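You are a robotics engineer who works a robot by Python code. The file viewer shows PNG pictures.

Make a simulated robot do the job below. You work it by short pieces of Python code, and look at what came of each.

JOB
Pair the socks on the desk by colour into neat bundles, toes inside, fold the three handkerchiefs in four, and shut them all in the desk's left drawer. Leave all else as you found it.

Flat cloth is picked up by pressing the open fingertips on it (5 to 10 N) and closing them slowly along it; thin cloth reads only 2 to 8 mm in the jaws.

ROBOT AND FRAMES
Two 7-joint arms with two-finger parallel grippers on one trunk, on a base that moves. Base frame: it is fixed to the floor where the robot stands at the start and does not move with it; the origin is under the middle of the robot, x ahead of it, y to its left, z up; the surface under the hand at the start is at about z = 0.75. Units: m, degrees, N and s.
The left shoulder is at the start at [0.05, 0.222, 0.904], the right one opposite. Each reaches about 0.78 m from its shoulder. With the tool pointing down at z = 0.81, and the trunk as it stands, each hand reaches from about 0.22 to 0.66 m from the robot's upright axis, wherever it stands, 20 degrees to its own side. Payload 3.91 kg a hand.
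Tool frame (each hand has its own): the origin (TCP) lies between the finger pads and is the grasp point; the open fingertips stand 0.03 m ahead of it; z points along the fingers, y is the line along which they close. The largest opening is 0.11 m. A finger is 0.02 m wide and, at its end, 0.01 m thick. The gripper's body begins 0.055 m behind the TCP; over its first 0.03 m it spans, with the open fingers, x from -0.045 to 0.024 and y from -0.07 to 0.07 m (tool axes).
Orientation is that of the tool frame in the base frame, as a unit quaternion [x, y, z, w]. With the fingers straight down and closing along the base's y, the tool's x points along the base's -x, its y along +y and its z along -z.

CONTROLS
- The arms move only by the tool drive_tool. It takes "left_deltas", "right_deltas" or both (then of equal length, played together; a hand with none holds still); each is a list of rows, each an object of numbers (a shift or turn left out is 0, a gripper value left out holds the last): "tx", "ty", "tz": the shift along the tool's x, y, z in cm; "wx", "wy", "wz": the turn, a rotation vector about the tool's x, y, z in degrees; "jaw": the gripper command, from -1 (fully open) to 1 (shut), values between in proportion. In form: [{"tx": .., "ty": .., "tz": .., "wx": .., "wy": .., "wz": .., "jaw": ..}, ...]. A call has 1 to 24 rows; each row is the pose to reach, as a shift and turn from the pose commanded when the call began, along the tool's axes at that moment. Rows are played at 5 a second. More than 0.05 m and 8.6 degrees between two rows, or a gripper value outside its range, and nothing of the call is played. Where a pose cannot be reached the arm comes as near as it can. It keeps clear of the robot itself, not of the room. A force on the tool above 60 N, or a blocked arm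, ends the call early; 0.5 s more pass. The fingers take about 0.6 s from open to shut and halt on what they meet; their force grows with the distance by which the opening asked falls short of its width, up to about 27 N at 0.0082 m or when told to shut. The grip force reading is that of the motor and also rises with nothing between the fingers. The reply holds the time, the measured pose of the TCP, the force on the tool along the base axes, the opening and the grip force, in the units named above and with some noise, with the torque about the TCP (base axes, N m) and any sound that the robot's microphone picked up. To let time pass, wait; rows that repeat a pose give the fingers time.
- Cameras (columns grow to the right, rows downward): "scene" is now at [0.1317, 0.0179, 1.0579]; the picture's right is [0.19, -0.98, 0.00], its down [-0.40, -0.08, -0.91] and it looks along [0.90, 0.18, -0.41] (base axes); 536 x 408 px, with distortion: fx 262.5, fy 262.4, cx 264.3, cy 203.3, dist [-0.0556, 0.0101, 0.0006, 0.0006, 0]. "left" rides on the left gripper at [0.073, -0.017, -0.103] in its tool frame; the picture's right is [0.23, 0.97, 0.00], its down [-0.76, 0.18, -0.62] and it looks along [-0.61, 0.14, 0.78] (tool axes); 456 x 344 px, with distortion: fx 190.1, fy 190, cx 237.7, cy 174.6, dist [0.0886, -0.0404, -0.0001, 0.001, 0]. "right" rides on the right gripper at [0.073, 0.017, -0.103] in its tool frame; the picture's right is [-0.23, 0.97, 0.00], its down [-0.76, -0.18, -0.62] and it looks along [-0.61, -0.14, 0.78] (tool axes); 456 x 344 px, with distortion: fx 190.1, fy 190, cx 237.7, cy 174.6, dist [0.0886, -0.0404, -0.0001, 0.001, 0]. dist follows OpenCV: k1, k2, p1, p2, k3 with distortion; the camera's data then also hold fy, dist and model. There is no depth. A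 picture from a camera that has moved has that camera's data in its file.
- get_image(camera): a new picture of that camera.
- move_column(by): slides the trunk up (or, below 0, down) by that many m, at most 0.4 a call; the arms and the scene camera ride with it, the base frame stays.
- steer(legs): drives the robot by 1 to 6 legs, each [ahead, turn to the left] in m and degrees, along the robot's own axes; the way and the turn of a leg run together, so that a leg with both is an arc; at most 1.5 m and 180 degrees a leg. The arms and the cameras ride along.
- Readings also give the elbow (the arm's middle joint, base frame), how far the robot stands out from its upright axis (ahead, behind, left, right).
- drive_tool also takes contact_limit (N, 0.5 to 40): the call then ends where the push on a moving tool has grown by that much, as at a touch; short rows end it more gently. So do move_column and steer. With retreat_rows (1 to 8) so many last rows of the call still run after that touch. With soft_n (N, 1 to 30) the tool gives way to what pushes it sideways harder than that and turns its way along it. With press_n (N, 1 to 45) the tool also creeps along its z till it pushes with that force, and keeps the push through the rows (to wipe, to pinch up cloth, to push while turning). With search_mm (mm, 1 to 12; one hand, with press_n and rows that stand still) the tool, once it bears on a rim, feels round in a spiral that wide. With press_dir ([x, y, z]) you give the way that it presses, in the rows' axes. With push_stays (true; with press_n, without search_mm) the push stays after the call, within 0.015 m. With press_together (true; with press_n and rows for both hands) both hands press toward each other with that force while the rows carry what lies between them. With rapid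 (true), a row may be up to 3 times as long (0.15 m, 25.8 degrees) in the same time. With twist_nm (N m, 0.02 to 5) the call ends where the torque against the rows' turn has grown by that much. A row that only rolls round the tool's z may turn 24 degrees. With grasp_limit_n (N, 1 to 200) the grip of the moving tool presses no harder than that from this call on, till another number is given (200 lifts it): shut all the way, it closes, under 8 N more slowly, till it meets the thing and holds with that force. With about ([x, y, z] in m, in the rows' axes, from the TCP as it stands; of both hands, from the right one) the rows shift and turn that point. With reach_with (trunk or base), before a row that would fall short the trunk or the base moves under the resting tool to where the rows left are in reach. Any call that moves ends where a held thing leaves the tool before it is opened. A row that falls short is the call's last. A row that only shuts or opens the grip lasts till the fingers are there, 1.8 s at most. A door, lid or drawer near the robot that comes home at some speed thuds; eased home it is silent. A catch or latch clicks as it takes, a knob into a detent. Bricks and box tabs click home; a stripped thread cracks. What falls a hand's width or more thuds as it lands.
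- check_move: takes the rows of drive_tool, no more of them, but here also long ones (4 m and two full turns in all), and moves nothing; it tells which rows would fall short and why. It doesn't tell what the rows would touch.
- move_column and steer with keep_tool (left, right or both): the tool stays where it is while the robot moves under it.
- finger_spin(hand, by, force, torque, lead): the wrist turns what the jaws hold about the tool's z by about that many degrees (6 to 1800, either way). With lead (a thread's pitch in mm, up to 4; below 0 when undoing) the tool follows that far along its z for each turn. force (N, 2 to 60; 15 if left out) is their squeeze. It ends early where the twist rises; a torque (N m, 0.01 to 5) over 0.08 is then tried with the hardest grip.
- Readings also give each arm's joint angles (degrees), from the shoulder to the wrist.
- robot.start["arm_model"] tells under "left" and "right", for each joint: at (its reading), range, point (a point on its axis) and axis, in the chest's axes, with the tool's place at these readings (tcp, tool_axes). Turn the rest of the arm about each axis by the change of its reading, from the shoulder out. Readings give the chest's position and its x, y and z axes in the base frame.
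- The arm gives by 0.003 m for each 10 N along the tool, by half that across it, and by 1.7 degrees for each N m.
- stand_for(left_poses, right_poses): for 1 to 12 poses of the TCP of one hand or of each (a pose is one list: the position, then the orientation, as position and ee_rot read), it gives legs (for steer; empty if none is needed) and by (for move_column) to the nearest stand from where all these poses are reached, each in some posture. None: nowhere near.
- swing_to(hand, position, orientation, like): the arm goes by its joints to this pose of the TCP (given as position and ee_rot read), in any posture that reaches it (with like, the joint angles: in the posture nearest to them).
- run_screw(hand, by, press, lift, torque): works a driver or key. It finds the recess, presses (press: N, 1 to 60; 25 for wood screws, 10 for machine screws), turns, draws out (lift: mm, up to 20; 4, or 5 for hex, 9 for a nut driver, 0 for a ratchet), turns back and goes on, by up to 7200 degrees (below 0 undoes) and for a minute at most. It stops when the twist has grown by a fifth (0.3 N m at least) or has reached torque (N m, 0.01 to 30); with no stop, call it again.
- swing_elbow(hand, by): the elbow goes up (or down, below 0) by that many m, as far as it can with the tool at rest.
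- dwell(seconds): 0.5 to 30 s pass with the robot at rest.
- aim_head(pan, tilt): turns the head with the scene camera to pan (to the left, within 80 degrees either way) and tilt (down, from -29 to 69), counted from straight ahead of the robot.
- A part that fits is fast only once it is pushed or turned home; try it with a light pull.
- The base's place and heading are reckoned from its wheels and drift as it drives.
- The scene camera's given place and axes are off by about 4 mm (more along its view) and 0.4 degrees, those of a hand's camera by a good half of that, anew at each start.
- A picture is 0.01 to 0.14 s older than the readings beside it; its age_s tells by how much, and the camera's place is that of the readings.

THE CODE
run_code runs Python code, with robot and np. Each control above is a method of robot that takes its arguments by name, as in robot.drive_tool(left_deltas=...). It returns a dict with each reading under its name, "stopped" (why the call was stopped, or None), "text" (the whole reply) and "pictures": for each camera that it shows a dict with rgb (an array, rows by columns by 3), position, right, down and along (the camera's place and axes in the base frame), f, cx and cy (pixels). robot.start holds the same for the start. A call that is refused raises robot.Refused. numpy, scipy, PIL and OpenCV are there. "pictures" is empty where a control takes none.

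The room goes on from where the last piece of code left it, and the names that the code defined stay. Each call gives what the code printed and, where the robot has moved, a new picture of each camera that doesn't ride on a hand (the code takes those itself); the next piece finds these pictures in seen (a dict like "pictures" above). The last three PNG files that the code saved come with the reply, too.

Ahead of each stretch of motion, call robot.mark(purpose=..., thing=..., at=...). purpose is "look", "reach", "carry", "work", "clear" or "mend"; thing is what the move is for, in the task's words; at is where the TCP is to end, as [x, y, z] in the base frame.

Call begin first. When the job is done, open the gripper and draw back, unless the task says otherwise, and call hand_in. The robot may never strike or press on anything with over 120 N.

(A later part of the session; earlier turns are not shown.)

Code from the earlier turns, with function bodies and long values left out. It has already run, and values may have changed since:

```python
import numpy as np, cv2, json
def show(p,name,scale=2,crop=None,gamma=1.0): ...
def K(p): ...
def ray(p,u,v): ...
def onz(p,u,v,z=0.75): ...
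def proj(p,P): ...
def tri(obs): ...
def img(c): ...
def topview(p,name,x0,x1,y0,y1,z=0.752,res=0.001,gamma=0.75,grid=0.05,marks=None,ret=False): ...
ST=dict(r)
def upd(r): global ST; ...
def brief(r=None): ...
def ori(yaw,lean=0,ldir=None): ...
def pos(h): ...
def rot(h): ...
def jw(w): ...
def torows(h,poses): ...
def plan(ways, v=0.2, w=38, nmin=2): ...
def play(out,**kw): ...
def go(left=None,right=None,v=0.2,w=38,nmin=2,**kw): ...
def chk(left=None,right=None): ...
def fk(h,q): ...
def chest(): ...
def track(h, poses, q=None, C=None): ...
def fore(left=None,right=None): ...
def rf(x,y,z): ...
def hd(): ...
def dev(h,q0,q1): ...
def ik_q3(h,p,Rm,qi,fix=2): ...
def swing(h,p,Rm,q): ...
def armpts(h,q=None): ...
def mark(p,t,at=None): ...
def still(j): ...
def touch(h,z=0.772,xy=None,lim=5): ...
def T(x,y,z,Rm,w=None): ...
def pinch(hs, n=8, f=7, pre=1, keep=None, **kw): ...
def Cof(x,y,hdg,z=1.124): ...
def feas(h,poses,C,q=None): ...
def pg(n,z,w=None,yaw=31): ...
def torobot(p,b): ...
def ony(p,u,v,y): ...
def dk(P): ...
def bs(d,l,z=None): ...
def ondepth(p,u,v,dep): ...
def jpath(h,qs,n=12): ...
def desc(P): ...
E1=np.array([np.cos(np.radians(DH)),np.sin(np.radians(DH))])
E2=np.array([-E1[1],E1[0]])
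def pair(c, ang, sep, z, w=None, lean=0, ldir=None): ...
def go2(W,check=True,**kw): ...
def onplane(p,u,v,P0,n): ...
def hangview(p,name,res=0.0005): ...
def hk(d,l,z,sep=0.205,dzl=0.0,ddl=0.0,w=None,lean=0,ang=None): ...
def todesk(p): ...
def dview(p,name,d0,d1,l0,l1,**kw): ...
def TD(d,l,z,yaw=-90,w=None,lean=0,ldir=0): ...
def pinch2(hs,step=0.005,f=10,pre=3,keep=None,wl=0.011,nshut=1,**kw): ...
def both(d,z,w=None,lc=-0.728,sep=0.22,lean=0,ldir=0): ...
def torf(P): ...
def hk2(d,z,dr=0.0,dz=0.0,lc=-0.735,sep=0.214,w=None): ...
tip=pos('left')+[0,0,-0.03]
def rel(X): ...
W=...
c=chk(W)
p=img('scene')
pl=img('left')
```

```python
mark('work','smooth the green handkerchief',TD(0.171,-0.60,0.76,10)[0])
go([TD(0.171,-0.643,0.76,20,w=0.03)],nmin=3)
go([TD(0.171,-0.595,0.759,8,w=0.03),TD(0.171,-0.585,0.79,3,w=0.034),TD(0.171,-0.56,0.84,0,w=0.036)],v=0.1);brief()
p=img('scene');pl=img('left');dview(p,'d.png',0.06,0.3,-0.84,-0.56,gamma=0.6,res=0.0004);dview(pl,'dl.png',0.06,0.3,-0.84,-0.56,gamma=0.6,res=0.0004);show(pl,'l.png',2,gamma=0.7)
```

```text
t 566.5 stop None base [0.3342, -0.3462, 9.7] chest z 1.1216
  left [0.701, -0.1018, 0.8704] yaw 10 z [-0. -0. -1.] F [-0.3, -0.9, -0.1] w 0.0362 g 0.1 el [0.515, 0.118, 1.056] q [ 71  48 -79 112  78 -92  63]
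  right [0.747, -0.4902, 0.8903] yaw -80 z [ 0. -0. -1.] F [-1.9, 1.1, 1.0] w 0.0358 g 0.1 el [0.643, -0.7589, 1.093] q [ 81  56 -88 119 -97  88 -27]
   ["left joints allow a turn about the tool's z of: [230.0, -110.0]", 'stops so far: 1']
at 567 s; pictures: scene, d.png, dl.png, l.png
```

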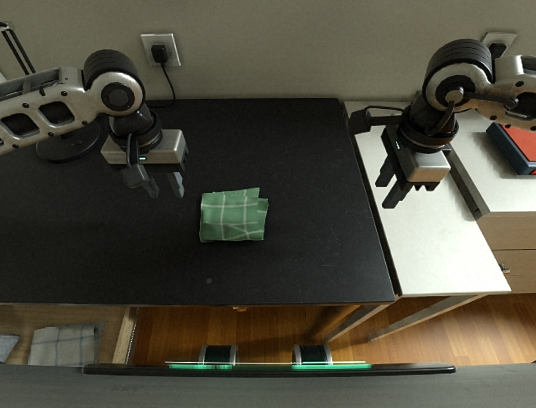

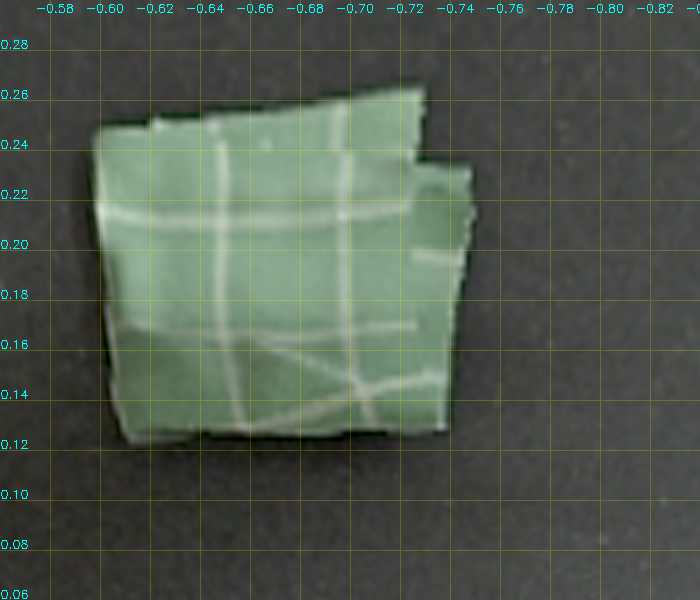

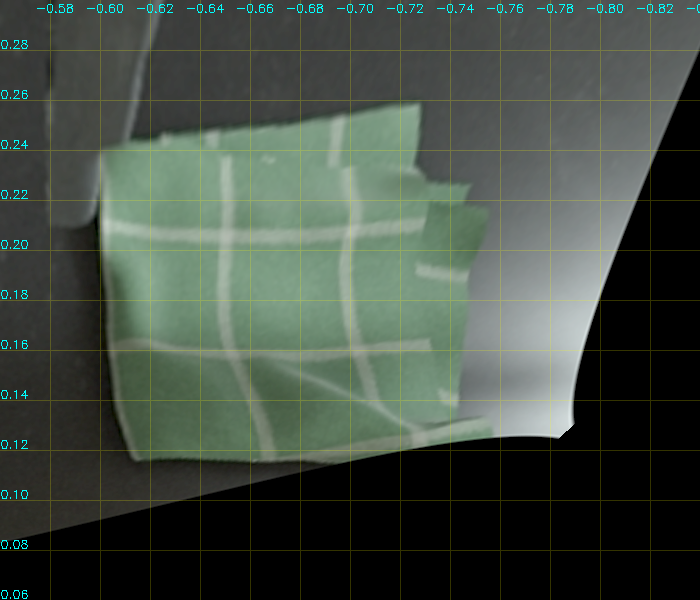

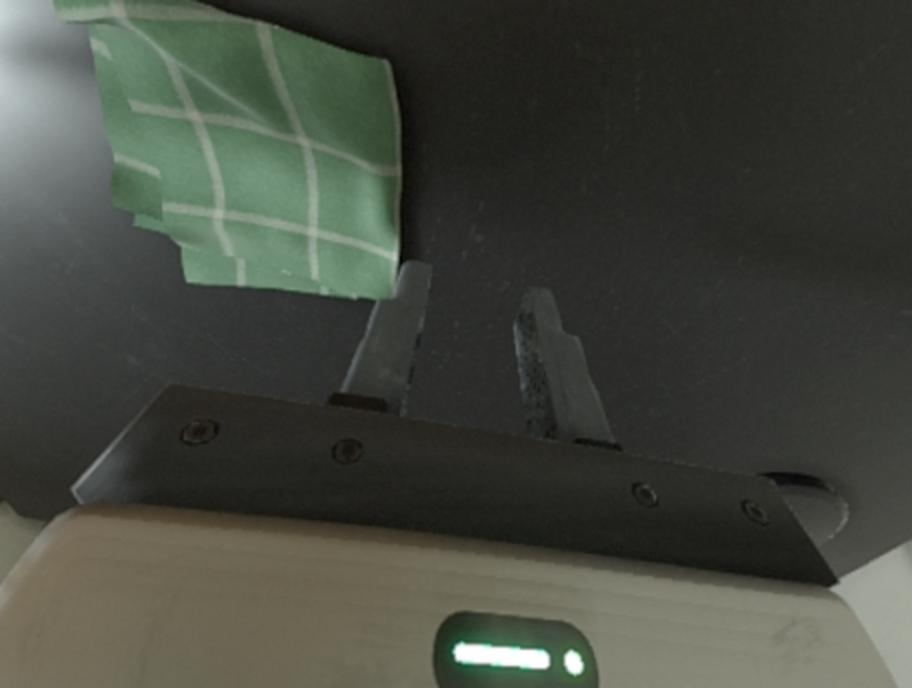

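```python
tgt=TD(0.181,-0.616,0.758,2,w=0.036)
mark('reach','green handkerchief, its crease',tgt[0])
go([TD(0.18,-0.61,0.795,2,w=0.036),tgt],v=0.12)
mark('work','pinch up the folded green handkerchief',tgt[0])
pinch2('left',nshut=2);brief()
show(img('left'),'l0.png',1.5,gamma=0.7)
if ST['left_grip_width']>0.0025:
    mark('carry','green handkerchief to the left drawer',TD(0.18,-0.68,0.895,0)[0])
    go([TD(0.181,-0.622,0.795,2)],v=0.07);brief()
show(img('left'),'l.png',1.5,gamma=0.7); show(img('scene'),'s.png',5,crop=(160,130,320,270),gamma=0.6)
```

```text
t 576.3 stop None base [0.3342, -0.3462, 9.7] chest z 1.1219
  left [0.7214, -0.155, 0.7821] yaw 12 z [ 0. -0. -1.] F [0.1, 1.0, 10.8] w 0.0042 g 6.8 el [0.547, 0.073, 1.011] q [ 64  36 -85 101  67 -84  68]
  right [0.7466, -0.4903, 0.8906] yaw -80 z [ 0. -0. -1.] F [-1.6, 0.9, 1.2] w 0.0358 g 0.0 el [0.643, -0.7589, 1.093] q [ 81  56 -88 119 -97  88 -27]
   ["left joints allow a turn about the tool's z of: [240.0, -130.0]", 'stops so far: 1']
t 577.6 stop None base [0.3342, -0.3462, 9.7] chest z 1.1218
  left [0.7207, -0.161, 0.8211] yaw 12 z [-0.    0.01 -1.  ] F [0.0, 0.2, -1.7] w 0.0019 g 26.6 el [0.554, 0.073, 1.025] q [ 67  35 -83 104  70 -89  70]
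  right [0.747, -0.4902, 0.8905] yaw -80 z [ 0. -0. -1.] F [-2.2, 0.5, 1.1] w 0.0358 g 0.1 el [0.643, -0.7589, 1.093] q [ 81  56 -88 119 -97  88 -27]
   ["left joints allow a turn about the tool's z of: [240.0, -120.0]", 'stops so far: 1']
at 578 s; pictures: scene, l0.png, l.png, s.png
```

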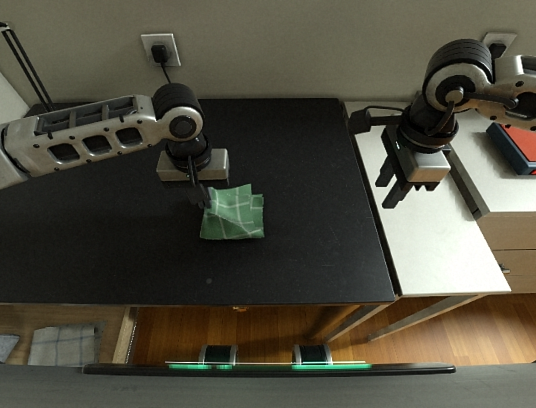

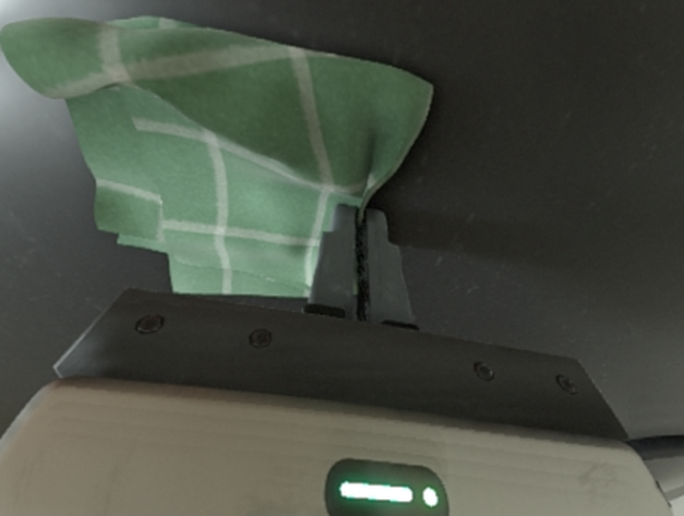

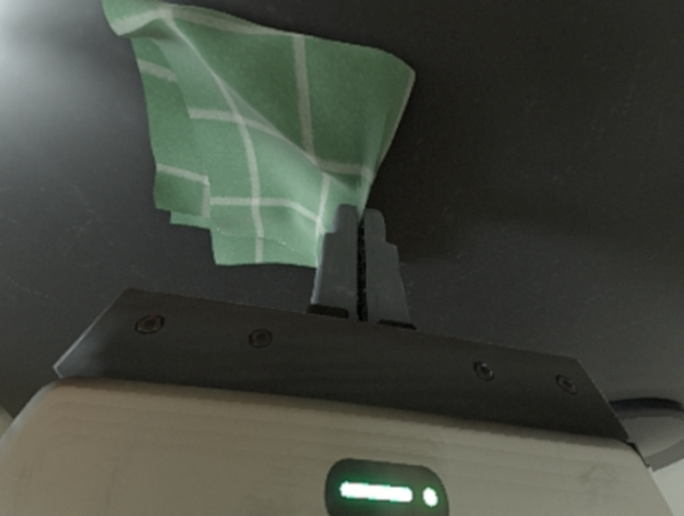

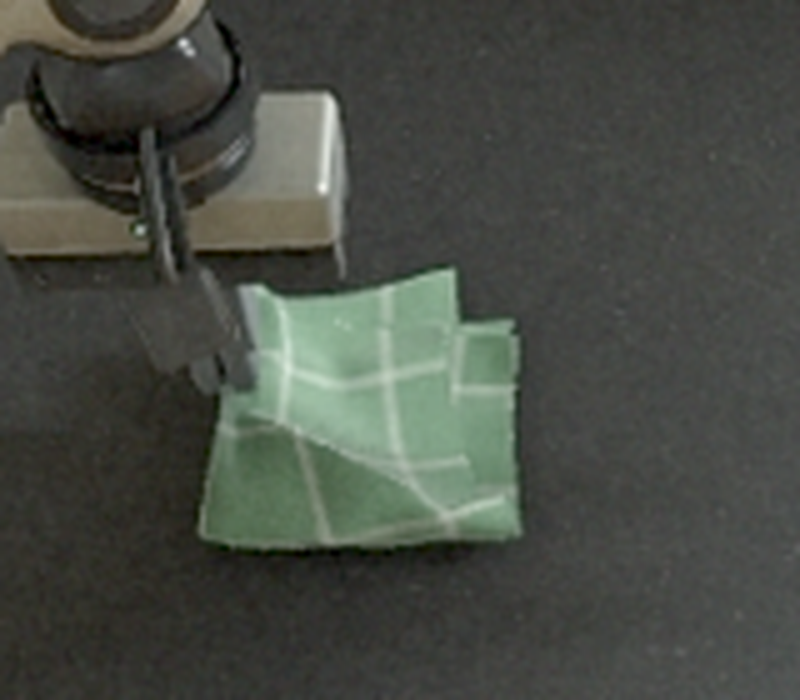

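```python
mark('mend','green handkerchief, deeper grip on its crease',TD(0.175,-0.625,0.775,2)[0])
go([TD(0.181,-0.607,0.759,2)],v=0.06)
go([TD(0.181,-0.605,0.759,2,w=0.018)],nmin=3)
go([TD(0.18,-0.603,0.778,2,w=0.03),TD(0.174,-0.615,0.785,2,w=0.05)],v=0.06);brief()
pl=img('left');show(pl,'l.png',2,gamma=0.7); p=img('scene');show(p,'s.png',5,crop=(160,130,320,270),gamma=0.6);dview(pl,'dl.png',0.08,0.28,-0.8,-0.56,gamma=0.6,res=0.0004,z=0.756)
```

```text
t 580.8 stop None base [0.3342, -0.3462, 9.7] chest z 1.1218
  left [0.7134, -0.1557, 0.8154] yaw 12 z [ 0.01  0.   -1.  ] F [-0.5, 0.4, -0.4] w 0.0499 g 0.0 el [0.545, 0.08, 1.021] q [ 66  37 -82 106  69 -88  70]
  right [0.747, -0.4902, 0.8902] yaw -80 z [ 0. -0. -1.] F [-2.2, 0.4, 1.2] w 0.0358 g 0.1 el [0.643, -0.7589, 1.093] q [ 81  56 -88 119 -97  88 -27]
   ["left joints allow a turn about the tool's z of: [240.0, -120.0]", 'stops so far: 1']
at 581 s; pictures: scene, l.png, s.png, dl.png
```

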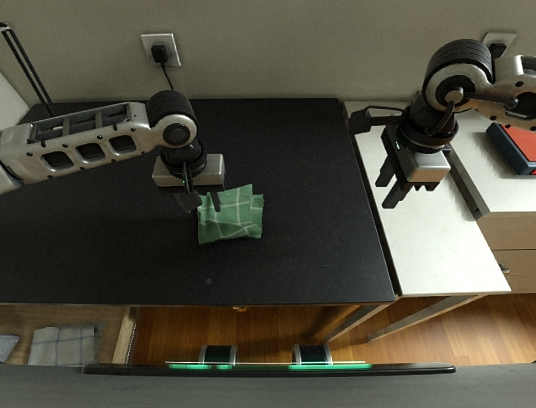

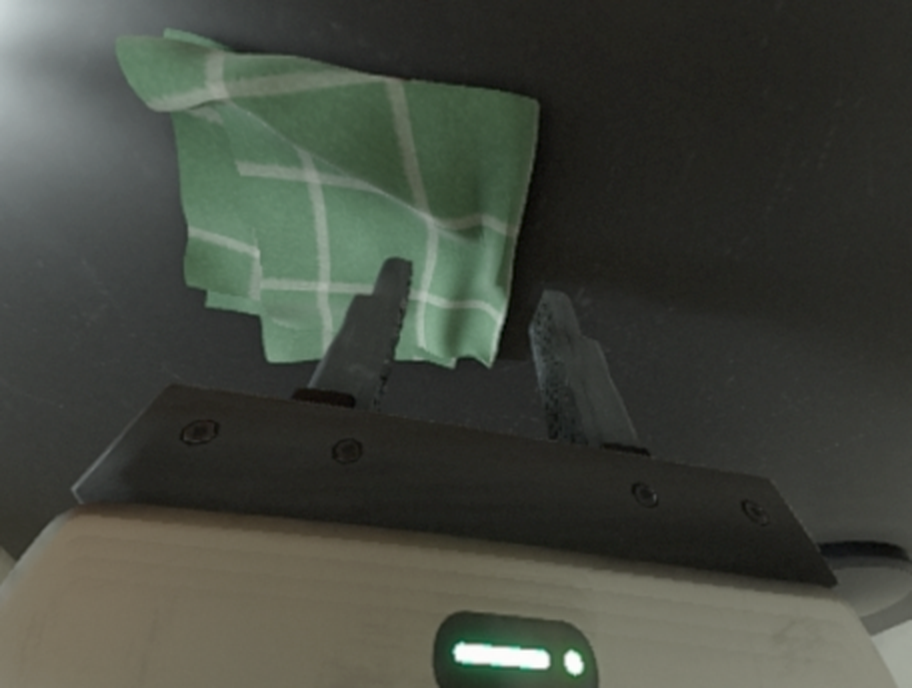

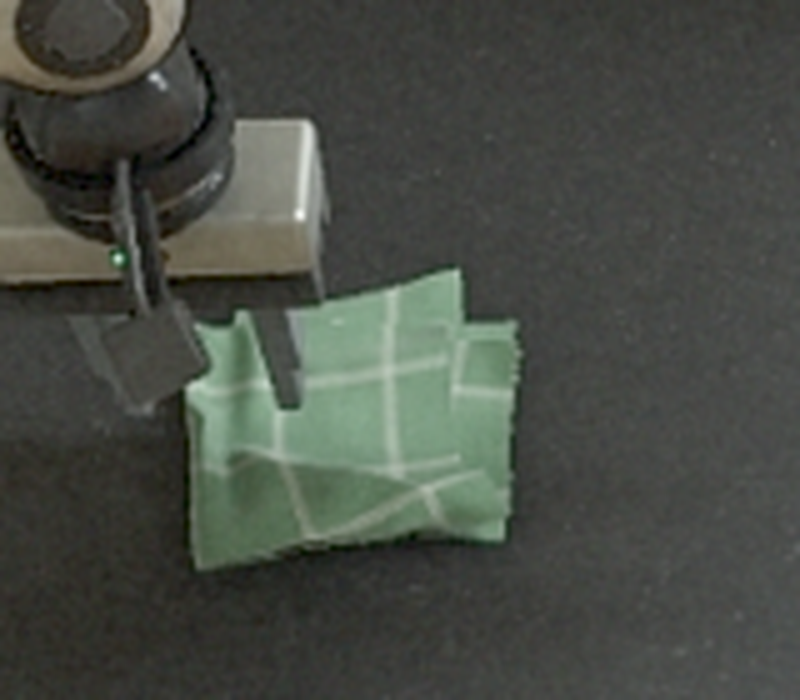

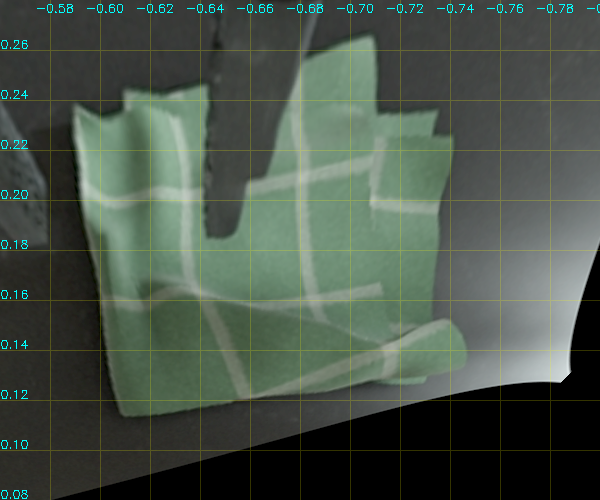

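```python
p=img('scene');pl=img('left')
show(p,'s.png',12,crop=(192,178,272,250),gamma=0.6);show(pl,'l.png',5,crop=(50,5,280,195),gamma=0.7)
```

```text
at 581 s; pictures: s.png, l.png
```

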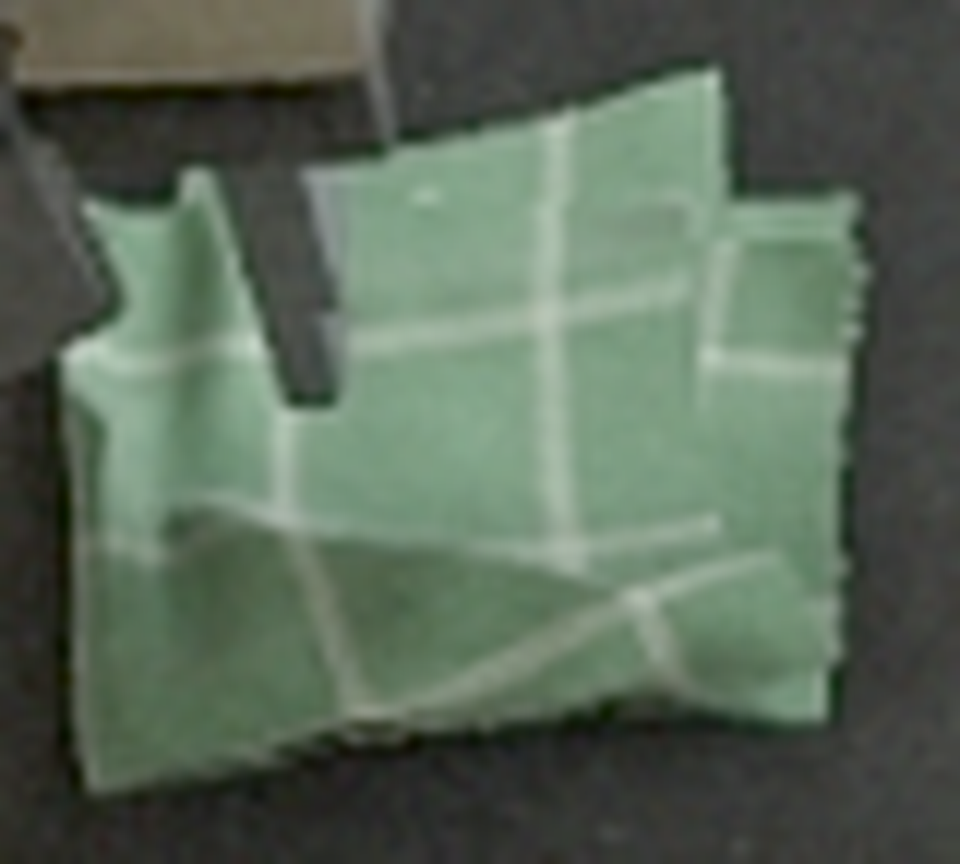

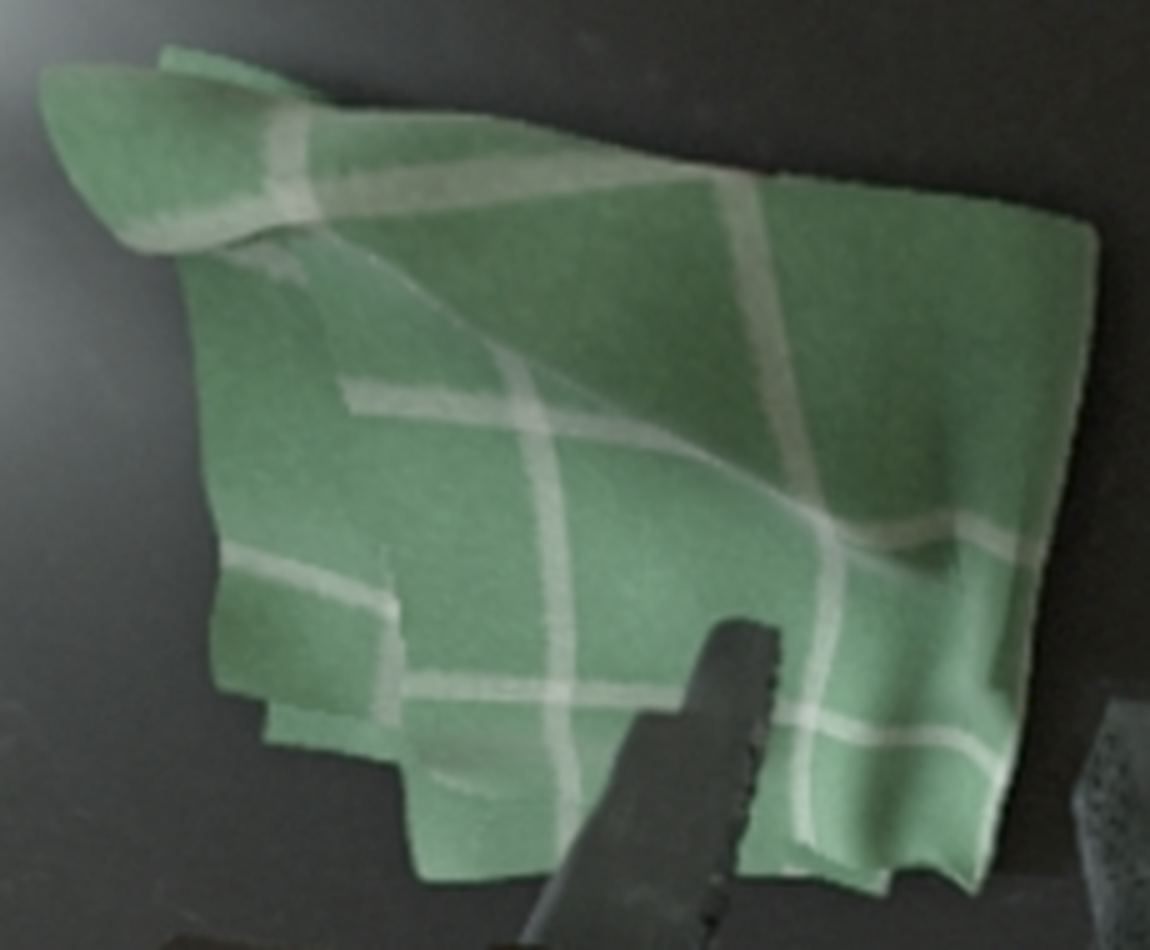

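```python
for n,a,b in [('cross',(245.2,228),(109,46)),('stripe end',(256.6,224.4),(76,53)),('bottom corner',(260.7,237.8),(82.4,15)),('centre',(199.7,244),(269,51)),('x2',(222,237.5),(196,40)),('flat cross',(237.7,203.8),(161,143)),('far bottom',(251.7,184),(133.6,181))]:
    X=tri([(p,a[0]-0.5,a[1]-0.5),(pl,b[0]-0.5,b[1]-0.5)]);print(n,np.round(dk(X[0]),3),round(X[0][2],4),X[1])
```

```text
cross [ 0.135 -0.702] 0.7856 [array([-0.4,  0.8]), array([-1.7,  2.5])]
stripe end [ 0.146 -0.724] 0.7807 [array([-0.4,  1. ]), array([-1.6,  3. ])]
bottom corner [ 0.129 -0.731] 0.7555 [array([-0.5,  0.9]), array([-1.8,  2.5])]
centre [ 0.114 -0.611] 0.762 [array([-0.6,  0.1]), array([-1.7,  0. ])]
x2 [ 0.12  -0.657] 0.7773 [array([-0.6,  0.5]), array([-2.1,  1.3])]
flat cross [ 0.21  -0.681] 0.7586 [array([-0.1,  1.1]), array([-0.7,  2.6])]
far bottom [ 0.272 -0.711] 0.7529 [array([0.2, 0.8]), array([0.1, 1.7])]
at 581 s; pictures: none, as the robot has not moved
```

```python
W=[TD(0.165,-0.64,0.815,-25,w=0.05),TD(0.14,-0.70,0.815,-80,w=0.05),TD(0.137,-0.711,0.79,-88,w=0.05),TD(0.137,-0.711,0.765,-88,w=0.05)]
c=chk(W+[TD(0.135,-0.58,0.845,-88),TD(0.13,-0.475,0.768,-88)])
mark('mend','green handkerchief, open the skewed fold',W[-1][0])
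go(W,v=0.15)
go([TD(0.137,-0.711,0.765,-88,w=0.0)],nmin=5);brief()
show(img('left'),'l0.png',1.5,gamma=0.7)
if ST['left_grip_width']>0.0015:
    go([TD(0.136,-0.692,0.812,-88),TD(0.134,-0.645,0.845,-88)],v=0.1);brief()
show(img('left'),'l.png',1.5,gamma=0.7); show(img('scene'),'s.png',5,crop=(150,130,320,270),gamma=0.6)
```

```text
check: every row is in reach
t 585.3 stop None base [0.3342, -0.3462, 9.7] chest z 1.1223
  left [0.6937, -0.2564, 0.795] yaw -78 z [ 0.01  0.   -1.  ] F [0.6, -0.5, 0.9] w 0.0024 g 7.3 el [0.597, 0.013, 1.024] q [ 70  21 -94 103  69 -84  -4]
  right [0.747, -0.4902, 0.8903] yaw -80 z [ 0. -0. -1.] F [-2.2, 0.0, 0.4] w 0.0358 g 0.1 el [0.643, -0.7589, 1.093] q [ 81  56 -88 119 -97  88 -27]
   ["left joints allow a turn about the tool's z of: [170.0, -200.0]", 'stops so far: 1']
t 587.1 stop None base [0.3342, -0.3462, 9.7] chest z 1.1218
  left [0.6792, -0.1918, 0.8757] yaw -78 z [-0.  0. -1.] F [-0.7, -2.0, 0.3] w 0.0024 g 6.9 el [0.568, 0.074, 1.069] q [ 78  35 -88 116  79 -90  -7]
  right [0.7469, -0.4901, 0.8904] yaw -80 z [ 0. -0. -1.] F [-2.2, 0.1, 0.4] w 0.0358 g 0.1 el [0.643, -0.7589, 1.093] q [ 81  56 -88 119 -97  88 -27]
   ["left joints allow a turn about the tool's z of: [160.0, -180.0]", 'stops so far: 1']
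at 587 s; pictures: scene, l0.png, l.png, s.png
```

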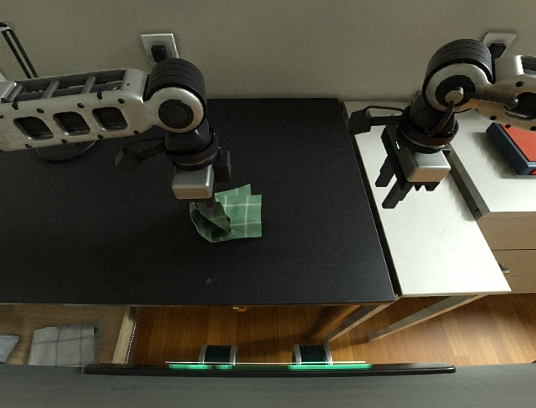

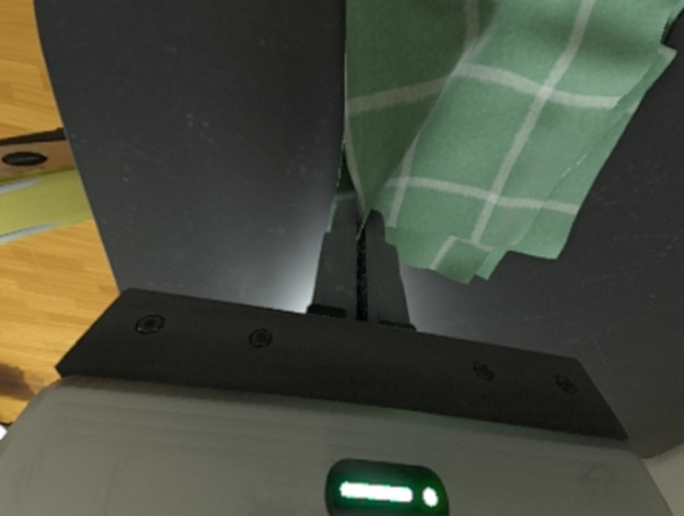

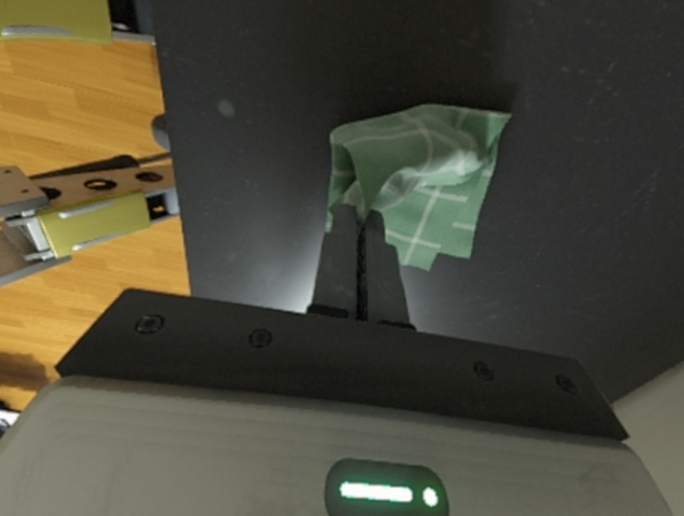

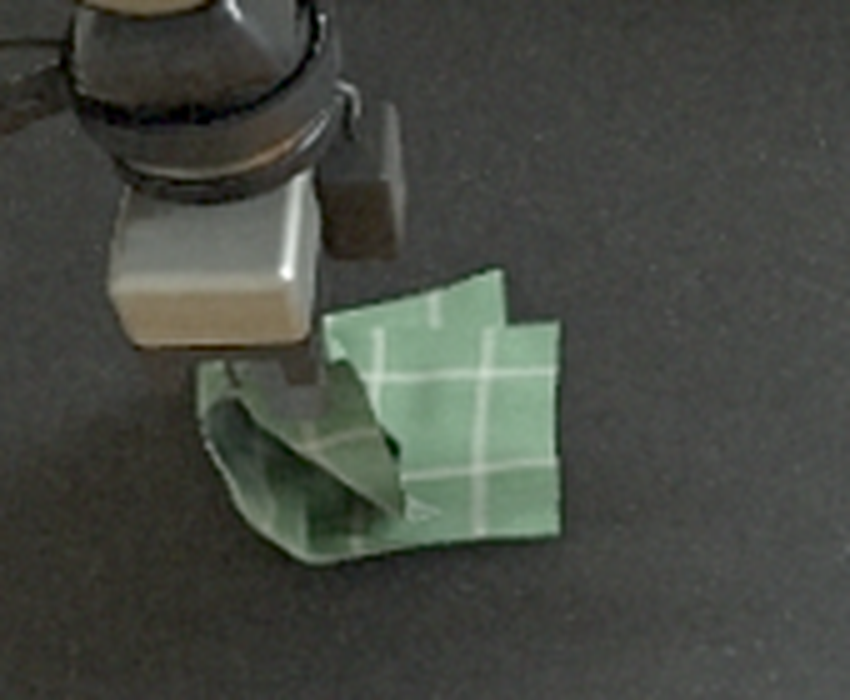

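```python
W=[TD(0.14,-0.60,0.865,-88),TD(0.15,-0.545,0.85,-88),TD(0.155,-0.50,0.81,-88),TD(0.155,-0.47,0.772,-88)]
mark('mend','green handkerchief, open the skewed fold',W[-1][0])
go2c=chk(W);go(W,v=0.1);brief()
show(img('left'),'l.png',1.5,gamma=0.7);p=img('scene'); show(p,'s.png',5,crop=(110,130,320,270),gamma=0.6)
```

```text
check: every row is in reach
t 590.1 stop None base [0.3342, -0.3462, 9.7] chest z 1.1218
  left [0.6697, -0.0159, 0.8016] yaw -78 z [-0.  0. -1.] F [0.1, -1.2, 2.3] w 0.0024 g 6.9 el [0.449, 0.154, 1.064] q [ 68  62 -89 112  73 -77 -37]
  right [0.747, -0.4902, 0.8903] yaw -80 z [ 0. -0. -1.] F [-2.3, -0.1, 0.4] w 0.0358 g 0.1 el [0.643, -0.7589, 1.093] q [ 81  56 -88 119 -97  88 -27]
   ["left joints allow a turn about the tool's z of: [130.0, -210.0]", 'stops so far: 1']
at 590 s; pictures: scene, l.png, s.png
```

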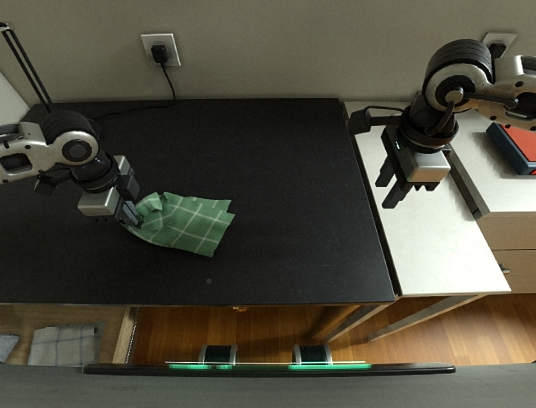

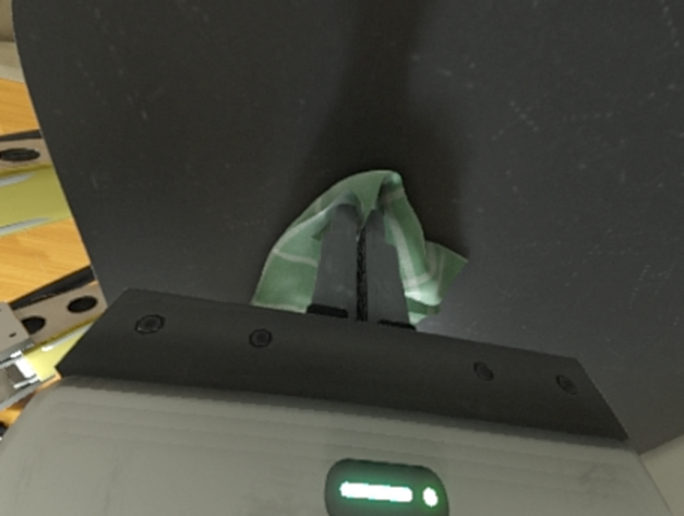

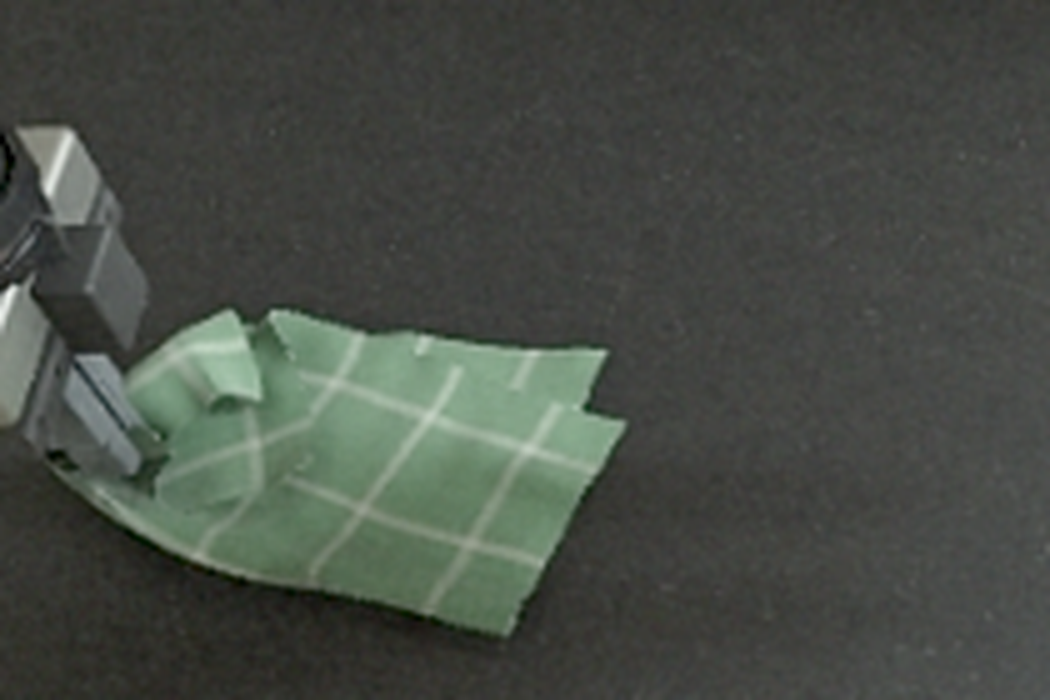

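```python
dview(p,'d.png',0.04,0.3,-0.72,-0.4,gamma=0.6,res=0.0004,z=0.753)
L=[TD(0.165,-0.455,0.79,-40),TD(0.17,-0.435,0.795,20),TD(0.17,-0.435,0.795,20)]
Rr=[TD(0.13,-0.78,0.84,-95,w=0.036),TD(0.11,-0.63,0.80,-102,w=0.036),TD(0.11,-0.615,0.757,-102,w=0.036)]
chk(L,Rr);fore(L,Rr)
```

```text
check: every row is in reach
left [ 0.67  -0.015  0.803] [ 68  62 -89 111  74 -77 -34] el [0.45 0.15 1.06] e 0.000
left [ 0.676 -0.005  0.816] [ 68  63 -86 111  75 -79  -7] el [0.44 0.16 1.07] e 0.000
left [0.678 0.006 0.822] [ 67  64 -84 110  76 -80  20] el [0.44 0.16 1.07] e 0.000
left [0.679 0.019 0.825] [ 66  66 -82 109  76 -80  48] el [0.43 0.16 1.07] e 0.000
left [0.679 0.021 0.825] [ 66  66 -81 109  76 -81  63] el [0.43 0.16 1.07] e 0.000
right [ 0.743 -0.477  0.889] [ 81  54 -88 119 -98  88 -24] el [ 0.65 -0.75  1.09] e 0.000
right [ 0.713 -0.374  0.878] [  79   34  -89  115 -100   89   -5] el [ 0.7  -0.66  1.07] e 0.000
right [ 0.686 -0.287  0.864] [  78   16  -90  106 -102   90    7] el [ 0.72 -0.57  1.06] e 0.000
right [ 0.662 -0.214  0.848] [  76    2  -92   95 -104   89   13] el [ 0.71 -0.5   1.05] e 0.000
right [ 0.65  -0.166  0.787] [  70   -8  -97   80 -109   83   12] el [ 0.68 -0.45  1.02] e 0.000
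at 590 s; pictures: scene, d.png
```

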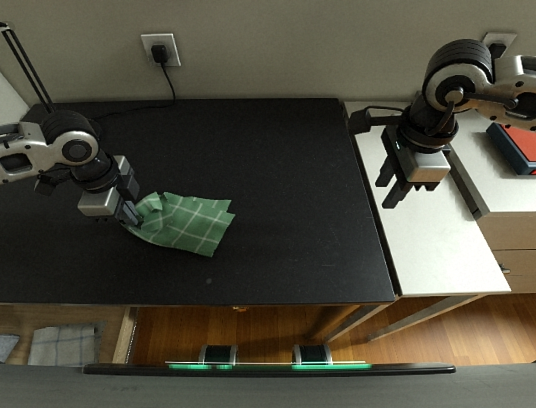

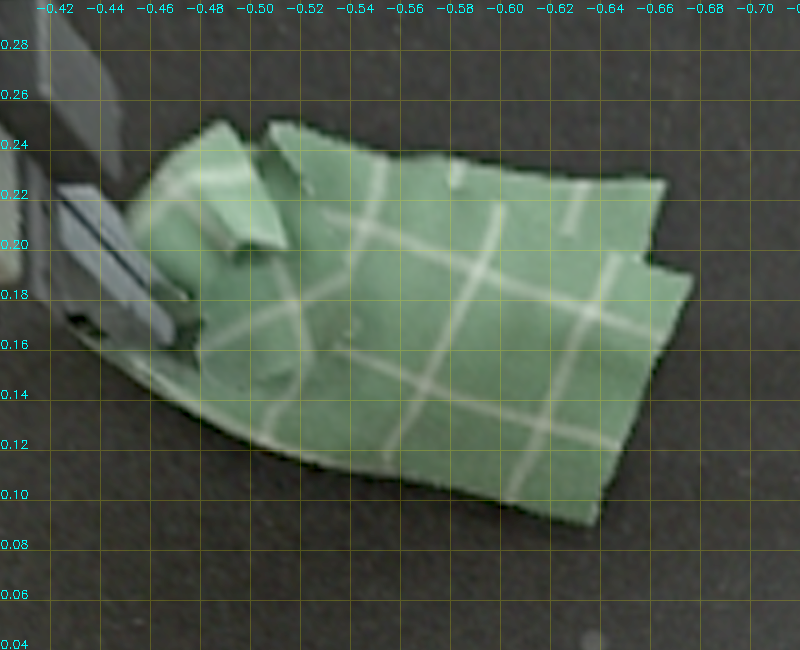

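```python
Rr=[TD(0.19,-0.80,0.85,-45,w=0.034),TD(0.215,-0.645,0.805,-5,w=0.034)]
c=chk(None,Rr+[TD(0.217,-0.64,0.756,-5)])
if 'short' not in c['text']:
    mark('mend','green handkerchief, lower corner',Rr[-1][0])
    go(None,Rr,v=0.18);brief()
pr=img('right');dview(pr,'dr.png',0.08,0.28,-0.72,-0.5,gamma=0.6,res=0.0003,z=0.753);show(pr,'r.png',2,gamma=0.7)
```

```text
check: every row is in reach
t 593.4 stop None base [0.3342, -0.3462, 9.7] chest z 1.122
  left [0.6699, -0.0161, 0.8018] yaw -78 z [-0.  0. -1.] F [0.3, -1.3, 2.6] w 0.0024 g 7.1 el [0.449, 0.154, 1.064] q [ 68  62 -89 112  73 -77 -36]
  right [0.7607, -0.1777, 0.8351] yaw 5 z [-0.01 -0.   -1.  ] F [-1.5, -1.1, 2.1] w 0.0358 g 0.1 el [0.698, -0.456, 1.064] q [  79   -7  -94   64  -98   83 -104]
   ["right joints allow a turn about the tool's z of: [280.0, -60.0]", 'stops so far: 1']
at 593 s; pictures: scene, dr.png, r.png
```

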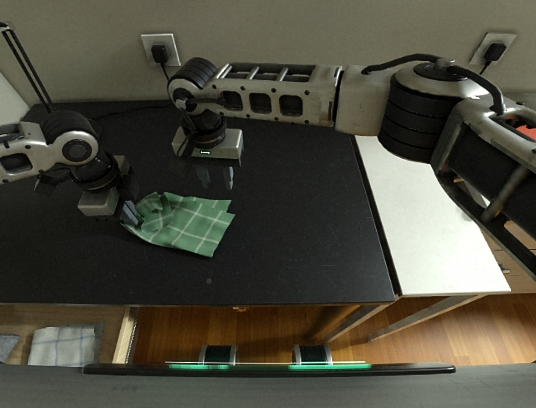

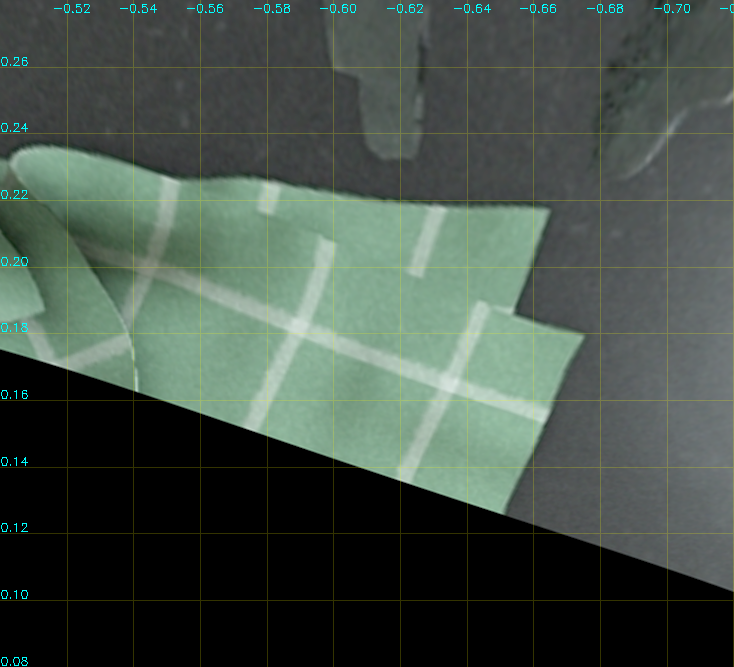

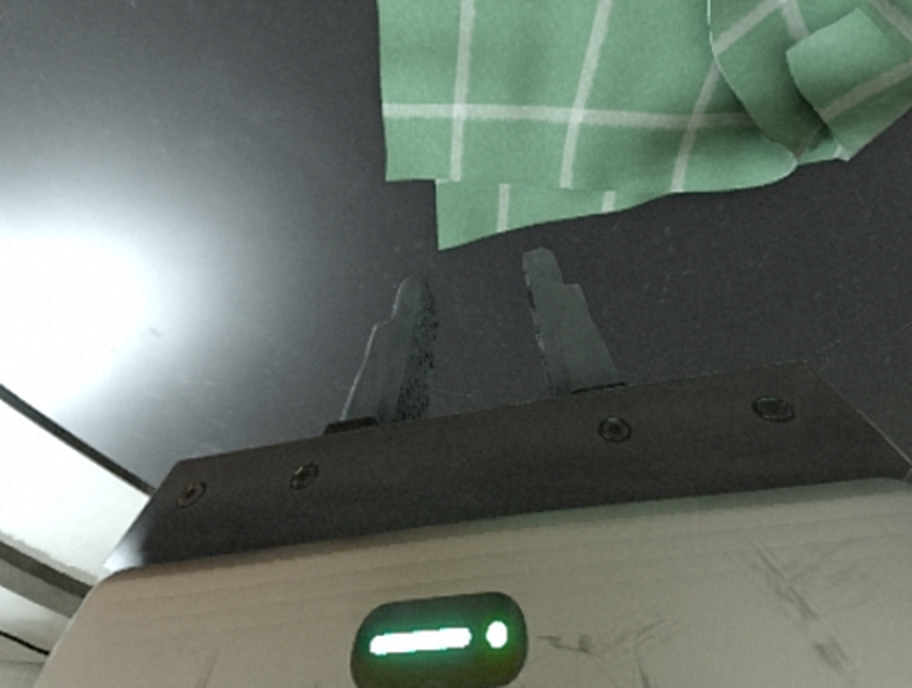

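```python
Rr=[TD(0.211,-0.635,0.778,-12,w=0.036),TD(0.211,-0.634,0.755,-12,w=0.036)]
mark('mend','green handkerchief, lower corner',Rr[-1][0])
go(None,Rr,v=0.1)
pinch2('right',nshut=2);brief()
show(img('right'),'r.png',2,gamma=0.7)
L=[TD(0.17,-0.48,0.83,-45),TD(0.22,-0.52,0.91,15),TD(0.30,-0.56,1.0,70)]
Rr=[TD(0.205,-0.655,0.81,-12),TD(0.225,-0.725,0.905,-8),TD(0.30,-0.78,1.0,-5)]
chk(L,Rr);fore(L,Rr)
```

```text
t 602.5 stop None base [0.3342, -0.3462, 9.7] chest z 1.122
  left [0.6695, -0.0161, 0.8021] yaw -78 z [-0.  0. -1.] F [0.2, -1.3, 2.5] w 0.0024 g 7.1 el [0.449, 0.154, 1.064] q [ 68  62 -89 112  73 -77 -36]
  right [0.7529, -0.1668, 0.7806] yaw -2 z [ 0.01  0.01 -1.  ] F [-0.1, -1.8, 10.0] w 0.0025 g 4.1 el [0.684, -0.441, 1.036] q [  73  -10  -98   58 -102   77  -98]
   ["right joints allow a turn about the tool's z of: [280.0, -70.0]", 'stops so far: 1']
check: every row is in reach
left [ 0.67  -0.016  0.807] [ 68  62 -89 112  74 -77 -33] el [0.45 0.15 1.07] e 0.000
left [ 0.685 -0.023  0.857] [ 72  61 -83 112  79 -85   4] el [0.46 0.15 1.08] e 0.000
left [ 0.716 -0.04   0.907] [ 77  55 -78 108  83 -93  43] el [0.49 0.14 1.08] e 0.000
left [ 0.761 -0.061  0.962] [  83   45  -75   97   86 -100   81] el [0.53 0.11 1.1 ] e 0.000
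left [ 0.828 -0.08   1.03 ] [  92   31  -74   74   87 -107  114] el [0.59 0.06 1.14] e 0.000
right [ 0.752 -0.168  0.785] [  74  -10  -97   59 -102   78  -97] el [ 0.69 -0.44  1.04] e 0.000
right [ 0.751 -0.188  0.837] [ 79  -4 -94  70 -99  83 -94] el [ 0.7  -0.47  1.06] e 0.000
right [ 0.765 -0.228  0.896] [ 85   5 -90  79 -95  88 -96] el [ 0.72 -0.51  1.1 ] e 0.000
right [ 0.797 -0.267  0.959] [  91   11  -86   80  -90   94 -104] el [ 0.72 -0.55  1.13] e 0.000
right [ 0.866 -0.296  1.03 ] [  98   10  -83   62  -87  101 -122] el [ 0.72 -0.54  1.16] e 0.000
at 603 s; pictures: scene, r.png
```

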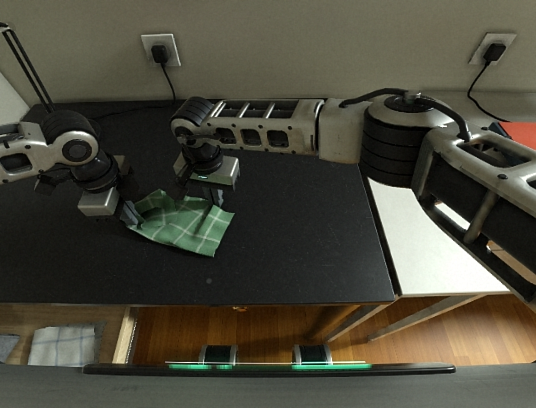

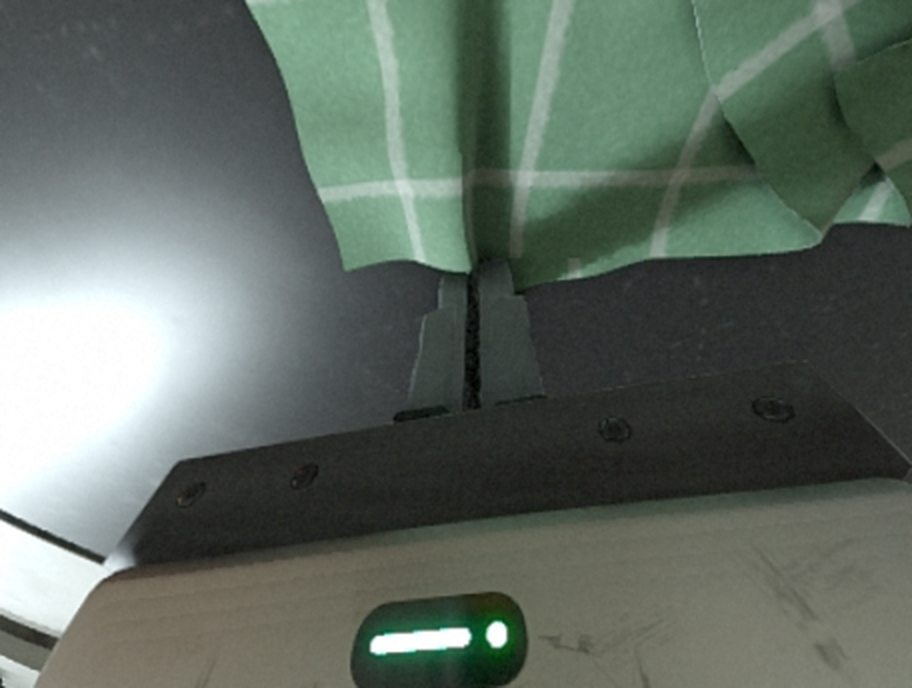

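```python
L=[TD(0.17,-0.485,0.83,-45),TD(0.22,-0.54,0.91,15),TD(0.30,-0.60,1.0,70)]
Rr=[TD(0.205,-0.652,0.815,-12),TD(0.225,-0.725,0.91,-8),TD(0.30,-0.80,1.0,-5)]
c=chk(L,Rr)
if 'short' not in c['text']:
    mark('mend','green handkerchief, lifted open',L[-1][0])
    go(L,Rr,v=0.13);brief()
p=img('scene');show(p,'s.png',4,crop=(150,10,370,200),gamma=0.6);hangview(p,'h.png');show(img('left'),'l.png',1.5,gamma=0.7)
```

```text
check: every row is in reach
t 607.5 stop None base [0.3342, -0.3462, 9.7] chest z 1.1194
  left [0.8356, -0.1193, 1.0301] yaw 80 z [ 0.  0. -1.] F [-2.0, -0.2, 1.2] w 0.0022 g 6.5 el [0.603, 0.033, 1.143] q [  94   25  -76   72   89 -106  117]
  right [0.8701, -0.3168, 1.0263] yaw 4 z [-0.01 -0.   -1.  ] F [-0.7, 1.0, 1.9] w 0.0024 g 3.1 el [0.72, -0.556, 1.161] q [  98   13  -83   64  -87  101 -123]
   ["left joints allow a turn about the tool's z of: [280.0, -50.0]", "right joints allow a turn about the tool's z of: [290.0, -40.0]", 'stops so far: 1']
at 608 s; pictures: scene, s.png, h.png, l.png
```

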